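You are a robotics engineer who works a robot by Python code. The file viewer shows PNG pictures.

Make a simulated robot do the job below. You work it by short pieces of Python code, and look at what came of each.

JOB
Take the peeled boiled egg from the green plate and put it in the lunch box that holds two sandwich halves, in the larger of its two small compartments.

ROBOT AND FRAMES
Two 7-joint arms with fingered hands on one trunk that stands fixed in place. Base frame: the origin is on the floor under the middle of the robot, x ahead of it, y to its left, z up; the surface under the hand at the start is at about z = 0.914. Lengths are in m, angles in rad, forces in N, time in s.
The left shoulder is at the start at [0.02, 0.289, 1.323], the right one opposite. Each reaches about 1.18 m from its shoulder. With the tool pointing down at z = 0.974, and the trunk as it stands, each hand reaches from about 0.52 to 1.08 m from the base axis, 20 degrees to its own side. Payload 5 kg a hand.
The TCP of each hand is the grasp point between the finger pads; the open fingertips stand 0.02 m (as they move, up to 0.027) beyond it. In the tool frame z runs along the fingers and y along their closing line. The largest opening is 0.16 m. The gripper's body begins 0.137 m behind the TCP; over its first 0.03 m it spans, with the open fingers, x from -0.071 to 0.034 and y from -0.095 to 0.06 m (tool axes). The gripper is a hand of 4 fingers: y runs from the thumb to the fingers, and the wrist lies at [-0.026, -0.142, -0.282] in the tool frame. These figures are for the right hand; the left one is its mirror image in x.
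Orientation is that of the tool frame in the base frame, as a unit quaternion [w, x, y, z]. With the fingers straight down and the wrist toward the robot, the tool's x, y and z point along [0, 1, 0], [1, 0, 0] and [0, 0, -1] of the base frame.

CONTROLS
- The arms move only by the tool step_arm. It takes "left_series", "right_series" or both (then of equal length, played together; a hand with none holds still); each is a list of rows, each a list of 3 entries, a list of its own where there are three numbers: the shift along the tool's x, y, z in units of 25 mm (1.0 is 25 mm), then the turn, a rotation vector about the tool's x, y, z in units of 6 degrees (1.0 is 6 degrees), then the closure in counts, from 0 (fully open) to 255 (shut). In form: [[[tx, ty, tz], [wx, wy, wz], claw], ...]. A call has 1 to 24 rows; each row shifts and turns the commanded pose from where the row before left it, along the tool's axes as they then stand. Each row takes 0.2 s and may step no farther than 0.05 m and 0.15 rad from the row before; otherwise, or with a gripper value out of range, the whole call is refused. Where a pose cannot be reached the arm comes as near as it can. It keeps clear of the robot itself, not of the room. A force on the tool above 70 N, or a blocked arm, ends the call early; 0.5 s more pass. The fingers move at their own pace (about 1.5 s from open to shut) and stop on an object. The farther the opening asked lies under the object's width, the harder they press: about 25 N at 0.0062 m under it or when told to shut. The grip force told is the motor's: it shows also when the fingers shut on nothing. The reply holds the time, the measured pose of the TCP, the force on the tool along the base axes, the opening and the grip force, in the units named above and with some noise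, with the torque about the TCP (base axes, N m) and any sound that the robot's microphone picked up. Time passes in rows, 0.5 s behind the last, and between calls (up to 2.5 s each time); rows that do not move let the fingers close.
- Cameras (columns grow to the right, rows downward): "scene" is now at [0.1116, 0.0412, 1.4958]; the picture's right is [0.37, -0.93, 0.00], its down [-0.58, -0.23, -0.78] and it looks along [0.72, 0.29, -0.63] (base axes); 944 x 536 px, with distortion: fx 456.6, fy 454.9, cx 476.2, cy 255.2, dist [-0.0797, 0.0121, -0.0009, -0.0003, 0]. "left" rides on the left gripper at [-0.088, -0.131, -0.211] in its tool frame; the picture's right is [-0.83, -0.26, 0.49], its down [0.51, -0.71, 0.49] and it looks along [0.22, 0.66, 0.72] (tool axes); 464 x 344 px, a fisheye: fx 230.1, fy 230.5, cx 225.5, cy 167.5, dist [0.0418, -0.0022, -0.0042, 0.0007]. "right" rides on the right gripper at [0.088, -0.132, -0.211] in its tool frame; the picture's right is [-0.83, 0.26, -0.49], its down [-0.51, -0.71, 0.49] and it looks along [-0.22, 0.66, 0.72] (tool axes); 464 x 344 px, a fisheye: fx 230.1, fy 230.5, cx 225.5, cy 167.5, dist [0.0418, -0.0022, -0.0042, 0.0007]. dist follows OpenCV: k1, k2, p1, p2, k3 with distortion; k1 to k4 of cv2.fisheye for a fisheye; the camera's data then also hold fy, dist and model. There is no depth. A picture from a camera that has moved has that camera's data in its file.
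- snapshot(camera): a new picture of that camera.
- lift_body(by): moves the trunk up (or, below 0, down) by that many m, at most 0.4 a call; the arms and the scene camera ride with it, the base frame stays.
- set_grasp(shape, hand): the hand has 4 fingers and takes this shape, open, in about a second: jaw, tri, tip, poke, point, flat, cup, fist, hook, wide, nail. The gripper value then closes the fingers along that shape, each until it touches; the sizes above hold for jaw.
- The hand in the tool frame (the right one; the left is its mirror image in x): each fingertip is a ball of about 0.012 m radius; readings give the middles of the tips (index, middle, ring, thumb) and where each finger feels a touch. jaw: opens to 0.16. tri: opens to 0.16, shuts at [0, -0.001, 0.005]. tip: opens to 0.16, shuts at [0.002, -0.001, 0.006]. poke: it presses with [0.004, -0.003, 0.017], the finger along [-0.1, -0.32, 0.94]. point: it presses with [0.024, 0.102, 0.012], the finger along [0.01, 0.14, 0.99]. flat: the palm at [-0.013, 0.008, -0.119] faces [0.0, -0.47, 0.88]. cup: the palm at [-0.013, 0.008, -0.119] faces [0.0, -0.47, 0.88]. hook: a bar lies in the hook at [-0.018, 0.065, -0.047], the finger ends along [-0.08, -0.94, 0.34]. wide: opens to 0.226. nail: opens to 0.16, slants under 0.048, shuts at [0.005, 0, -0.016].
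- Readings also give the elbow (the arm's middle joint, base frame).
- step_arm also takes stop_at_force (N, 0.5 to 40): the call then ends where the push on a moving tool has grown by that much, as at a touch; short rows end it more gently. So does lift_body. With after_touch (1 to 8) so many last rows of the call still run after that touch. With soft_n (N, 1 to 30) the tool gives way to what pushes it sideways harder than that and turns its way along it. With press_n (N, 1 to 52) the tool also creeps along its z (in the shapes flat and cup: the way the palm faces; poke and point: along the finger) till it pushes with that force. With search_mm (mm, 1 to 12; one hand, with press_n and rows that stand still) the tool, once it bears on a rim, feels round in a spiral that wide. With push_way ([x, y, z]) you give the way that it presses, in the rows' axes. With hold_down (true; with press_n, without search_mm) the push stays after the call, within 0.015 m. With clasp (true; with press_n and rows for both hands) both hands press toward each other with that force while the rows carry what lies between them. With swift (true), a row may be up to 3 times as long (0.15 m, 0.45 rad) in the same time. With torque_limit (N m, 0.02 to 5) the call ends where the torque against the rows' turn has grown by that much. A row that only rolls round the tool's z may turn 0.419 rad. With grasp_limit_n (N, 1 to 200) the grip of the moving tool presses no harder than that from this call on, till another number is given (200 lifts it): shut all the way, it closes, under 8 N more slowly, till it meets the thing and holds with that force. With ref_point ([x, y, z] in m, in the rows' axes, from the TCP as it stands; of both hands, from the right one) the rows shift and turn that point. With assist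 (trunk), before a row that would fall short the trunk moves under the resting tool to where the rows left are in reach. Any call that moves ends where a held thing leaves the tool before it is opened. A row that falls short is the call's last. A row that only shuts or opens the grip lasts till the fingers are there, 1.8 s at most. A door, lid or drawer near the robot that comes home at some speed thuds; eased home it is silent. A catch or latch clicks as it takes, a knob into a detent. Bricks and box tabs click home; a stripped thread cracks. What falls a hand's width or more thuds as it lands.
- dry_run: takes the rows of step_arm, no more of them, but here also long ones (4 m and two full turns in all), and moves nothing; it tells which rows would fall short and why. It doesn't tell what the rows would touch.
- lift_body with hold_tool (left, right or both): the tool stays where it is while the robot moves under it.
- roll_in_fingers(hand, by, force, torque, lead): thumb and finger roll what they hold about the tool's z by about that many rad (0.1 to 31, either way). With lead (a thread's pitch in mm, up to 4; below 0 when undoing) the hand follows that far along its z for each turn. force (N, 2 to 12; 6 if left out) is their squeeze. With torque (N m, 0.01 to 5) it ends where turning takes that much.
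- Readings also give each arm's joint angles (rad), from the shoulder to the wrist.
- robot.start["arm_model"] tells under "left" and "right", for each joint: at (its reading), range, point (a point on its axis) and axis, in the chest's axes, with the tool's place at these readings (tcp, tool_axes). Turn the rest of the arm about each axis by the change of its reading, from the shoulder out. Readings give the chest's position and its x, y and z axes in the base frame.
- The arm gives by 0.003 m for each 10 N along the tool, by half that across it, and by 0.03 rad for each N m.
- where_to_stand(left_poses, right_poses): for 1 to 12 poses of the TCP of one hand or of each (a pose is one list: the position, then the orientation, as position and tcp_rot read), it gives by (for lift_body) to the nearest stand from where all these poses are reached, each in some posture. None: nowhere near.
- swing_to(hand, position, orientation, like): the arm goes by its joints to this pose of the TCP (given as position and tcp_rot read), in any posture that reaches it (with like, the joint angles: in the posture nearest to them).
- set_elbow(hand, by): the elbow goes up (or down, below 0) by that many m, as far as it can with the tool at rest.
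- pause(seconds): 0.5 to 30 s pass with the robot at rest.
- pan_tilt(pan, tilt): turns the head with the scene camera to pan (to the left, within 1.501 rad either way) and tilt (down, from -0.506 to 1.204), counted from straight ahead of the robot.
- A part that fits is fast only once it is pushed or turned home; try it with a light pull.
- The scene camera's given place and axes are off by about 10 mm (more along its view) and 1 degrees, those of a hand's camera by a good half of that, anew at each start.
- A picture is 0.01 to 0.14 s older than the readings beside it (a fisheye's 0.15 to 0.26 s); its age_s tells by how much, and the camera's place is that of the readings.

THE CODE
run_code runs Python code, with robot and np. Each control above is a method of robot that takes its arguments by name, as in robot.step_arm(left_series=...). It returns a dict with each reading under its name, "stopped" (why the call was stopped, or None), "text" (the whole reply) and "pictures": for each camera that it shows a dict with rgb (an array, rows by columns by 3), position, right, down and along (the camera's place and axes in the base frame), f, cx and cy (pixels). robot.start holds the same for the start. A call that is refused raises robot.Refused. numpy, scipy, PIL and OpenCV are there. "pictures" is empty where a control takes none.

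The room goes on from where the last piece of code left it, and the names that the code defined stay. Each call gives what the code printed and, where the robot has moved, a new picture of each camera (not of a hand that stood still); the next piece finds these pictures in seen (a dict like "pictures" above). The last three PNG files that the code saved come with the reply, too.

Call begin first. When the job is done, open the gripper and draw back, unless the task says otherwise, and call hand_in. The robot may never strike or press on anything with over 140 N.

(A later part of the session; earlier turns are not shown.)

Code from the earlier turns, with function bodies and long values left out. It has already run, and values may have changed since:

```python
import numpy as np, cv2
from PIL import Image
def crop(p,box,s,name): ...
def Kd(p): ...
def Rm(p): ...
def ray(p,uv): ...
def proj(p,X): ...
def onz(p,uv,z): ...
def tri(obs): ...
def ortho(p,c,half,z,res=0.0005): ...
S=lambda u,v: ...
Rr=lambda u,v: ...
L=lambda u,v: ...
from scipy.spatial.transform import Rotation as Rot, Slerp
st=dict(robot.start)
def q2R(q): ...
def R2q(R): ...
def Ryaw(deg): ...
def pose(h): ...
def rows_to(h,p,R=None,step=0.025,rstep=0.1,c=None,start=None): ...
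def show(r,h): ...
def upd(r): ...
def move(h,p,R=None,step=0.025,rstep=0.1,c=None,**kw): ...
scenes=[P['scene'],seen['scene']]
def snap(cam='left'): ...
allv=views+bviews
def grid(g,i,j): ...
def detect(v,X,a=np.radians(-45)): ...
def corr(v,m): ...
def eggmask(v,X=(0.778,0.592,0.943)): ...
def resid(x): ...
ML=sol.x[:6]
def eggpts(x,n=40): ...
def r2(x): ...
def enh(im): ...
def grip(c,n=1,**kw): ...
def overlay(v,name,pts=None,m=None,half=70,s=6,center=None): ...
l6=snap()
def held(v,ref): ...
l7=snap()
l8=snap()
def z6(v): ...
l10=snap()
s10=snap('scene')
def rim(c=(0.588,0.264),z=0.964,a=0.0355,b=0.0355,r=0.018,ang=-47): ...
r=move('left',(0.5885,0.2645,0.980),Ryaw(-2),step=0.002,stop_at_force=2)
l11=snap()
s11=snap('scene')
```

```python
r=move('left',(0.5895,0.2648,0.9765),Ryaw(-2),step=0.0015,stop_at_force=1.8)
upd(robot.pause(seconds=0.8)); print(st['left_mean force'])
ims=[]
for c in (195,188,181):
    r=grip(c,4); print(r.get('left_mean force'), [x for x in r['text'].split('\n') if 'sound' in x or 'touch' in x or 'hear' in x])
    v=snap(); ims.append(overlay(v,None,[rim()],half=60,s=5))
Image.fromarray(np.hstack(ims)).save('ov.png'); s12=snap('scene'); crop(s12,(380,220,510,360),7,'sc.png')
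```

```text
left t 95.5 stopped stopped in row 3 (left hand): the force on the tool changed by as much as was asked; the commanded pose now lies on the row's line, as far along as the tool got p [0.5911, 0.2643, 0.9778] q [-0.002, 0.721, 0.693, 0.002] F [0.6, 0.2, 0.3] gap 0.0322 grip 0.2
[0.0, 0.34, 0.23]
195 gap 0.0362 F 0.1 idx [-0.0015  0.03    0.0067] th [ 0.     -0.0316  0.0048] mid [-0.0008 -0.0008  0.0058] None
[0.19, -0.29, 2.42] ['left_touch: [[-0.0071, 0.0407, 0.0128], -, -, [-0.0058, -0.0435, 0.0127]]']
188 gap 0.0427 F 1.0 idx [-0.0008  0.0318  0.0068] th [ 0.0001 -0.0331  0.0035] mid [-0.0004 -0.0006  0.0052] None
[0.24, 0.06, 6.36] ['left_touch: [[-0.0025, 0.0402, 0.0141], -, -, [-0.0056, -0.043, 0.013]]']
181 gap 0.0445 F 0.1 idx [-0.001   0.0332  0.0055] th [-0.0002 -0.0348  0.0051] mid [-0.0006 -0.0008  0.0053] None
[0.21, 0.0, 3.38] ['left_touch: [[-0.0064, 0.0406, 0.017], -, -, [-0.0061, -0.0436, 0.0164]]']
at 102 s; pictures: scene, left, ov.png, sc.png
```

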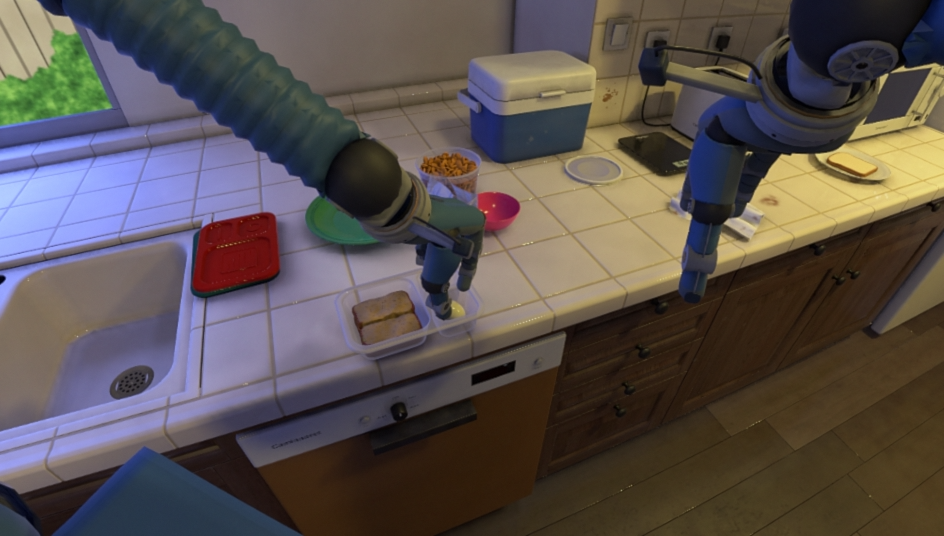

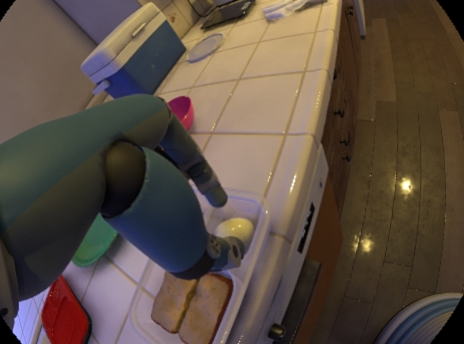

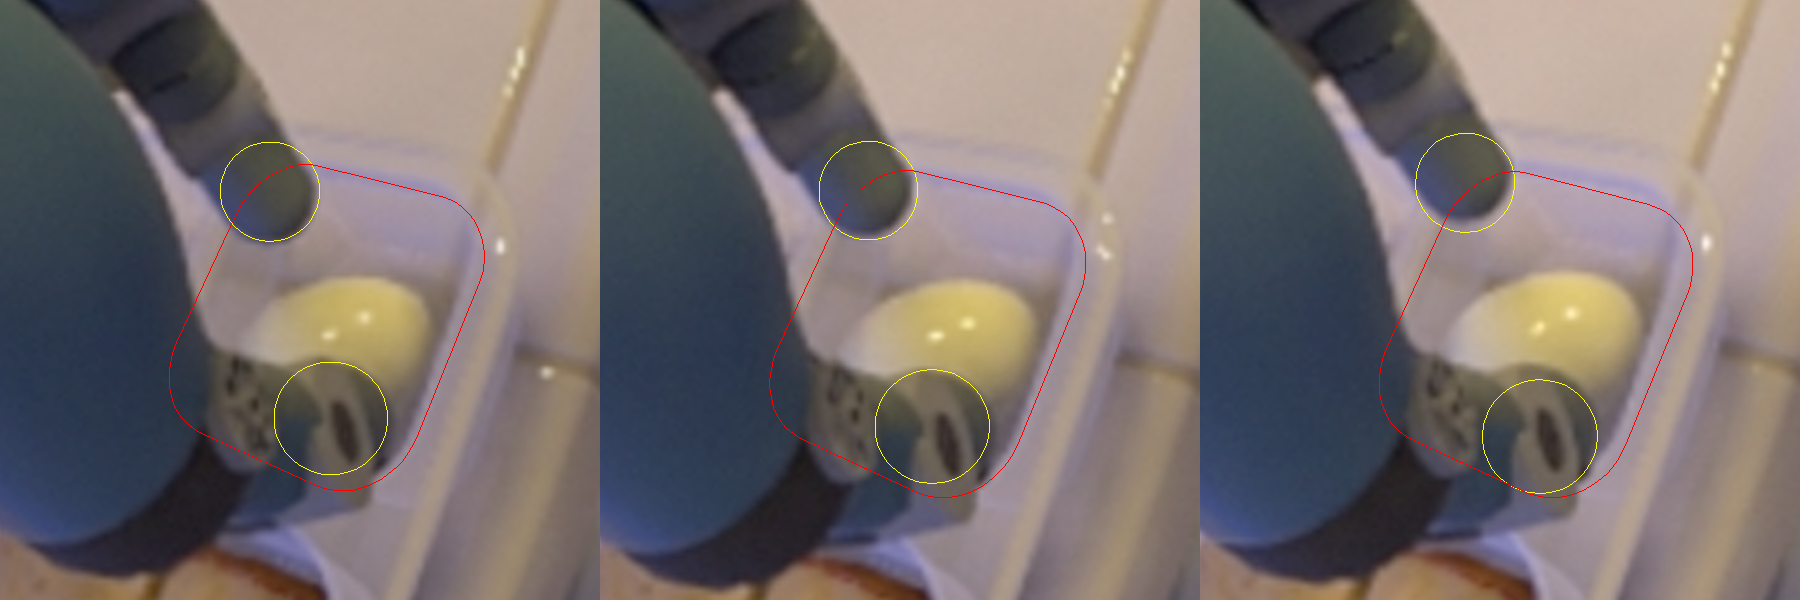

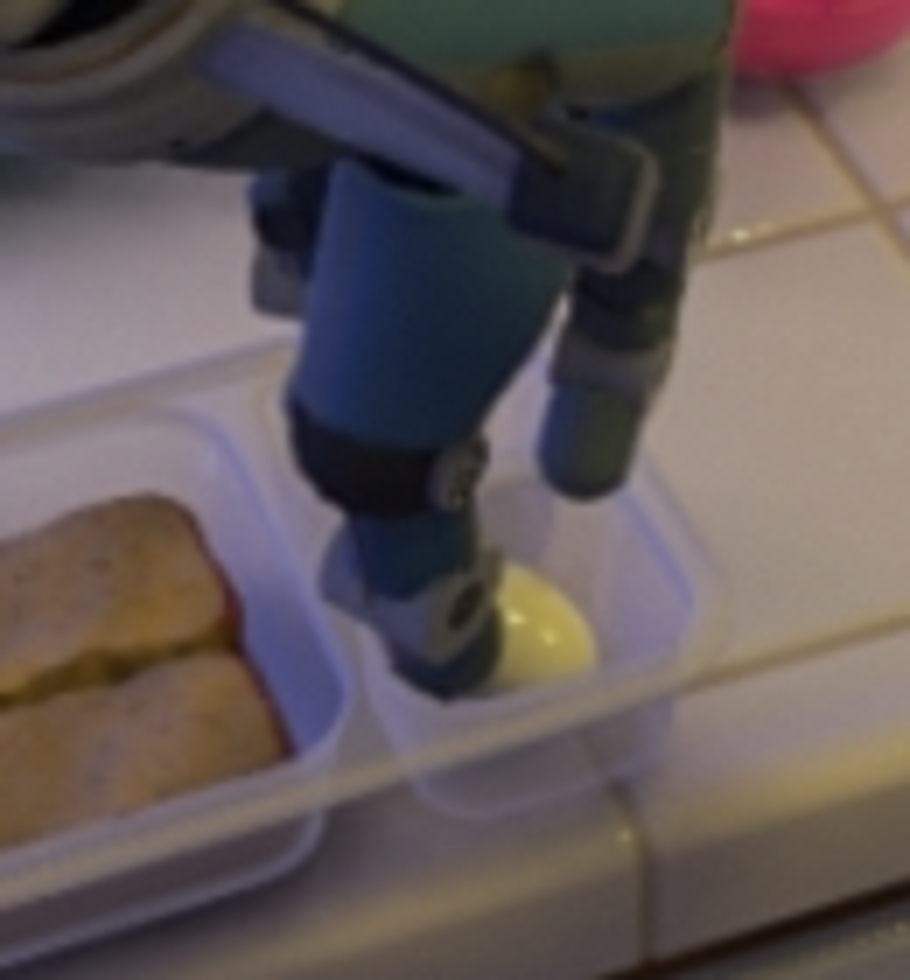

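```python
r=upd(robot.step_arm(left_series=[[[0,0,-0.002/0.025],[0,0,0],181]]*6+[[[0,0,0],[0,0,0],181]]*3)); print(r['text'][:600])
if 'left_touch' not in r['text'] and not r['stopped']:
    move('left',(0.589,0.275,1.07),Ryaw(-2),step=0.01)
    grip(0,2)
    move('left',(0.60,0.36,1.09),Ryaw(0),step=0.015)
upd(robot.pause(seconds=1.0)); l13=snap(); s13=snap('scene')
overlay(l13,'ov.png',[rim()],half=60,s=7,center=[0.59,0.27,0.95]); crop(s13,(320,230,510,380),6,'sc.png')
```

```text
time: 104.4
left_position: [0.5889, 0.2646, 0.9895]
left_tcp_rot: [-0.002, 0.721, 0.693, 0.002]
left_contact_force: [-0.3, 0.1, -0.4]
left_mean force: [0.19, -0.07, 0.05]
left_moment: [-0.04, -0.02, 0.01]
left_finger_gap: 0.0456
left_finger_force: 0.1
left_shape: tip
left_fingertips: [[-0.001, 0.0332, 0.0055], [0.0143, -0.0057, -0.0761], [0.0449, -0.0109, -0.0895], [-0.0009, -0.0371, 0.0049]]
left_joint angles: [2.361, 0.681, 0.45, 2.281, 0.81, 0.754, -1.304]
left_elbow: [0.2926, 0.5584, 1.5548]
right_position: [0.6182, -0.0536, 1.1714]
right_tcp_rot: [0.0, 0.707, 0.708, -0.001]
right_contact_
left t 106.7 stopped None p [0.5901, 0.2733, 1.069] q [0.0, 0.718, 0.696, 0.0] F [-0.6, 0.9, -0.5] gap 0.0461 grip 0.1
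0 gap 0.1487 F 0.0 idx [-0.0008  0.0882  0.0056] th [-0.0007 -0.0928  0.0033] mid [-0.0008 -0.0023  0.0044] None
left t 113.7 stopped None p [0.599, 0.3589, 1.0904] q [0.004, 0.708, 0.706, -0.001] F [-0.3, 0.2, -0.3] gap 0.1487 grip 0.1
at 115 s; pictures: scene, left, ov.png, sc.png
```

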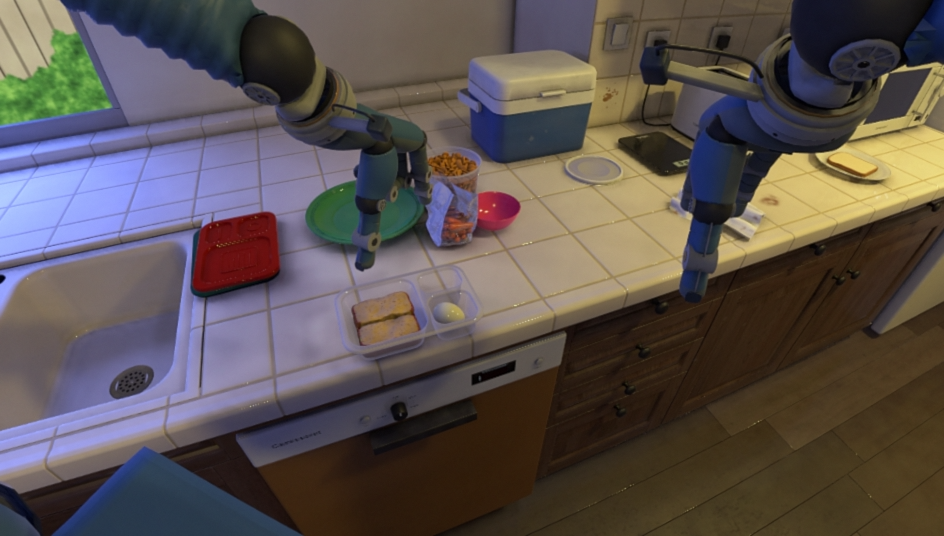

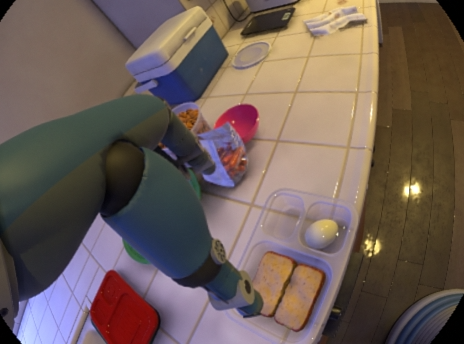

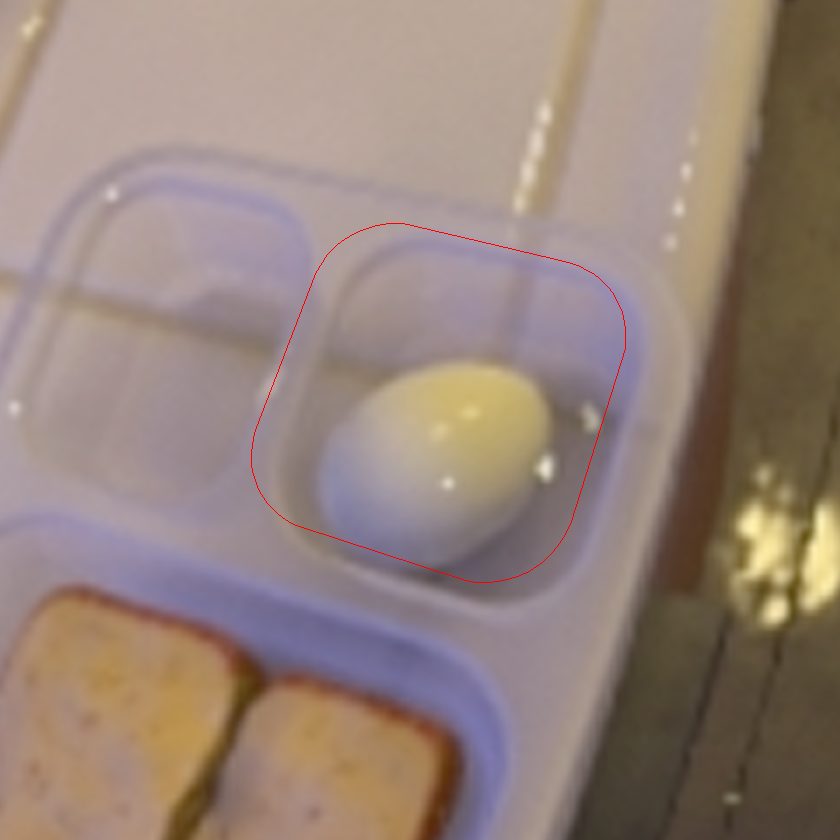

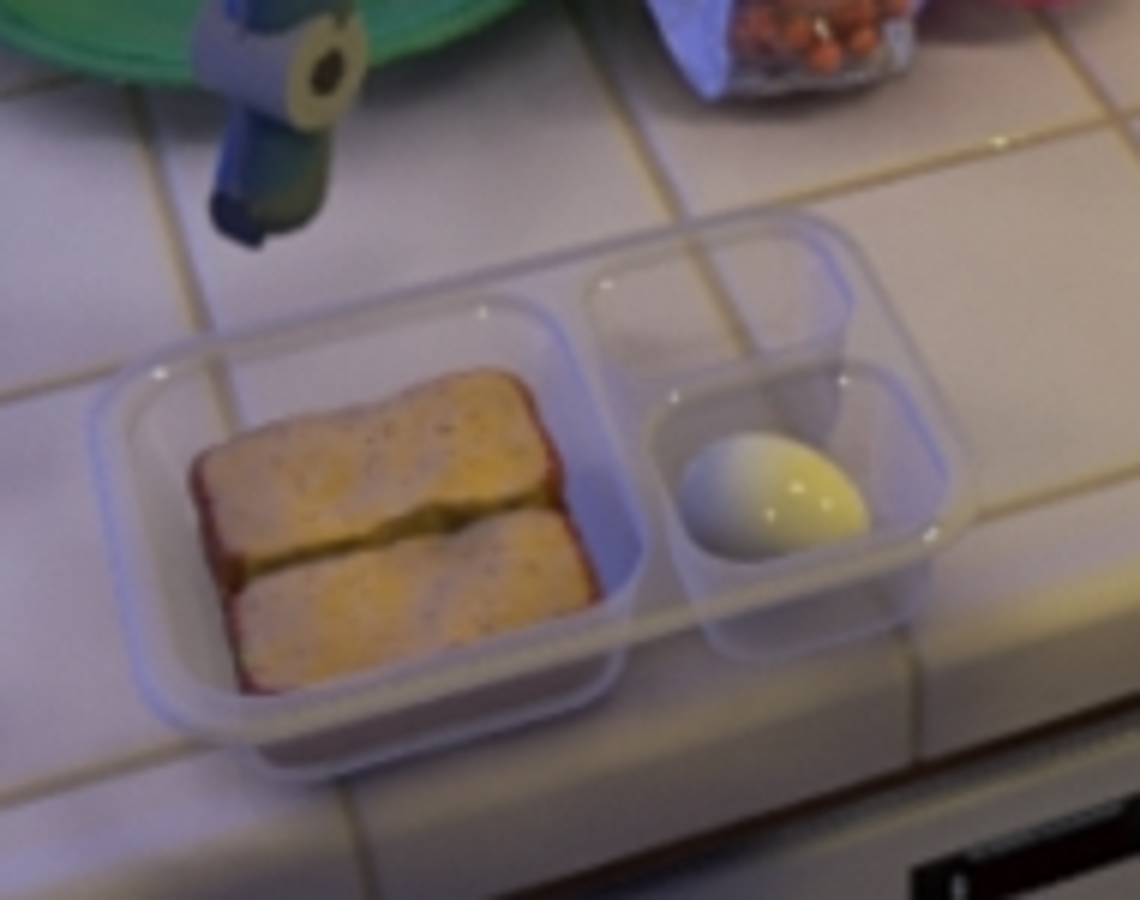

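```python
move('left',(0.56,0.52,1.20),Ryaw(0),step=0.02)
upd(robot.pause(seconds=1.0)); sa=snap('scene'); upd(robot.pause(seconds=5.0)); sb=snap('scene'); lb=snap()
a=[np.array(Image.fromarray(s['rgb']).crop((290,130,530,380)).resize((600,625),Image.BICUBIC)) for s in (scenes[1],sa,sb)]
Image.fromarray(np.hstack(a)).save('sc.png')
Image.fromarray(np.hstack([ortho(corr(v,ML),(0.56,0.33),0.15,0.964) for v in (allv[0],lb)])).save('ov.png')
```

```text
left t 121.0 stopped None p [0.5605, 0.5218, 1.2012] q [-0.001, 0.709, 0.706, -0.001] F [0.7, 0.8, 0.9] gap 0.1487 grip 0.0
at 127 s; pictures: scene, left, sc.png, ov.png
```

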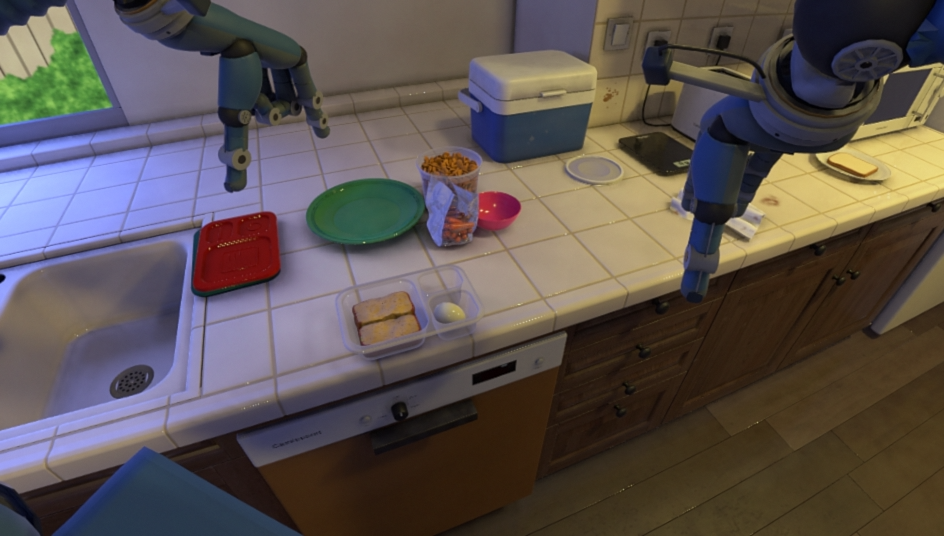

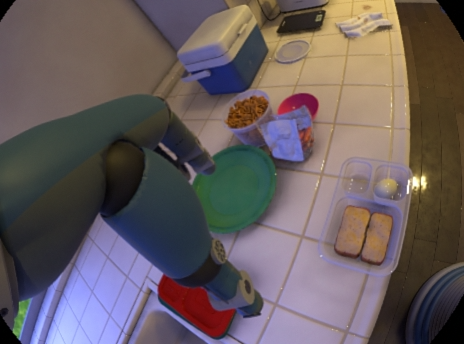

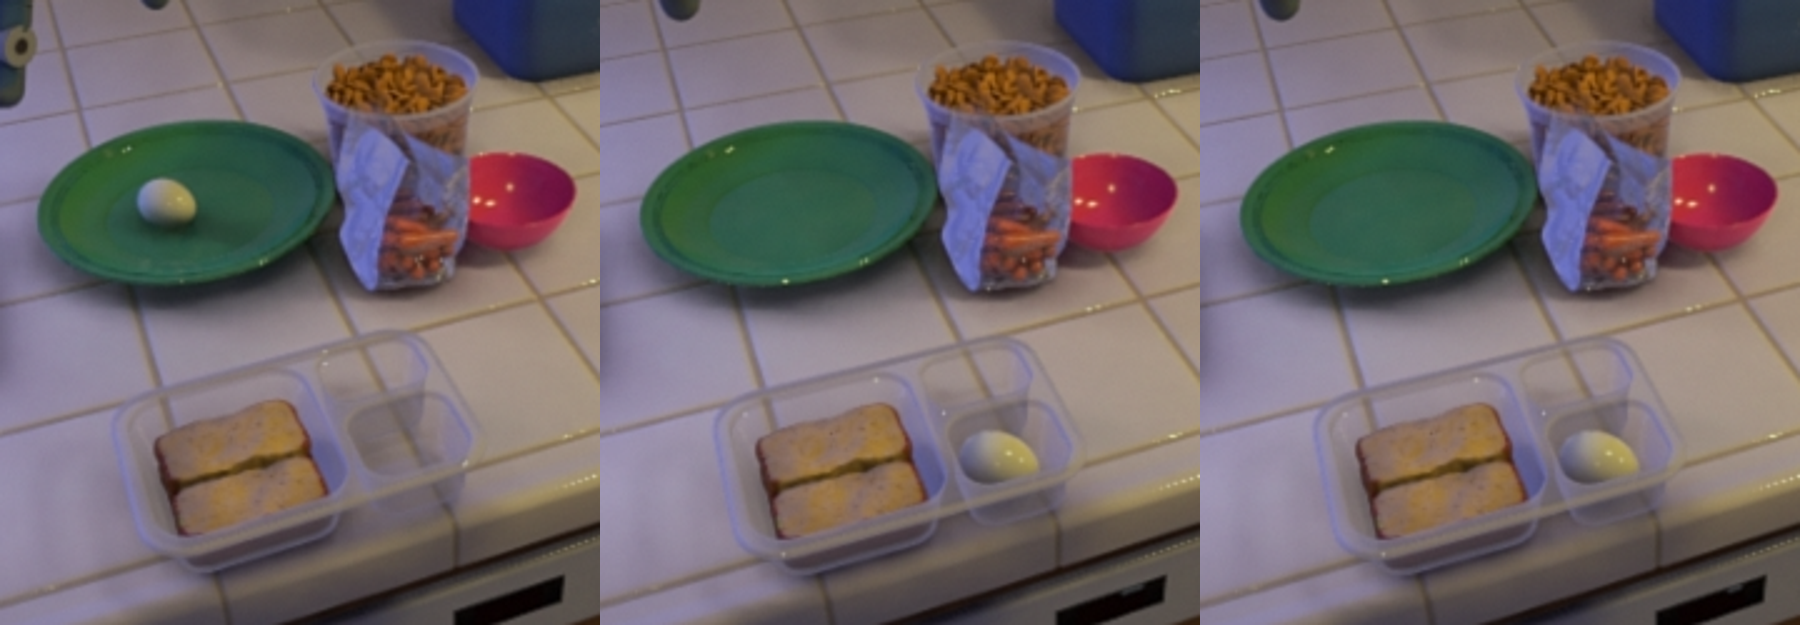

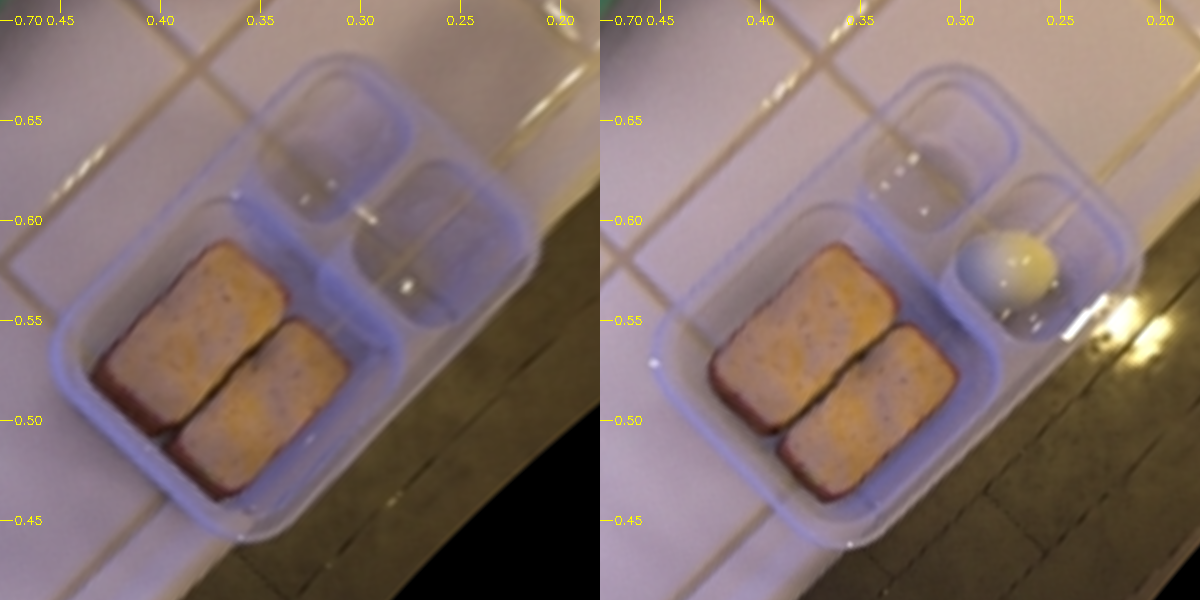

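Request:
hand_in()

```text
Handed in.
```

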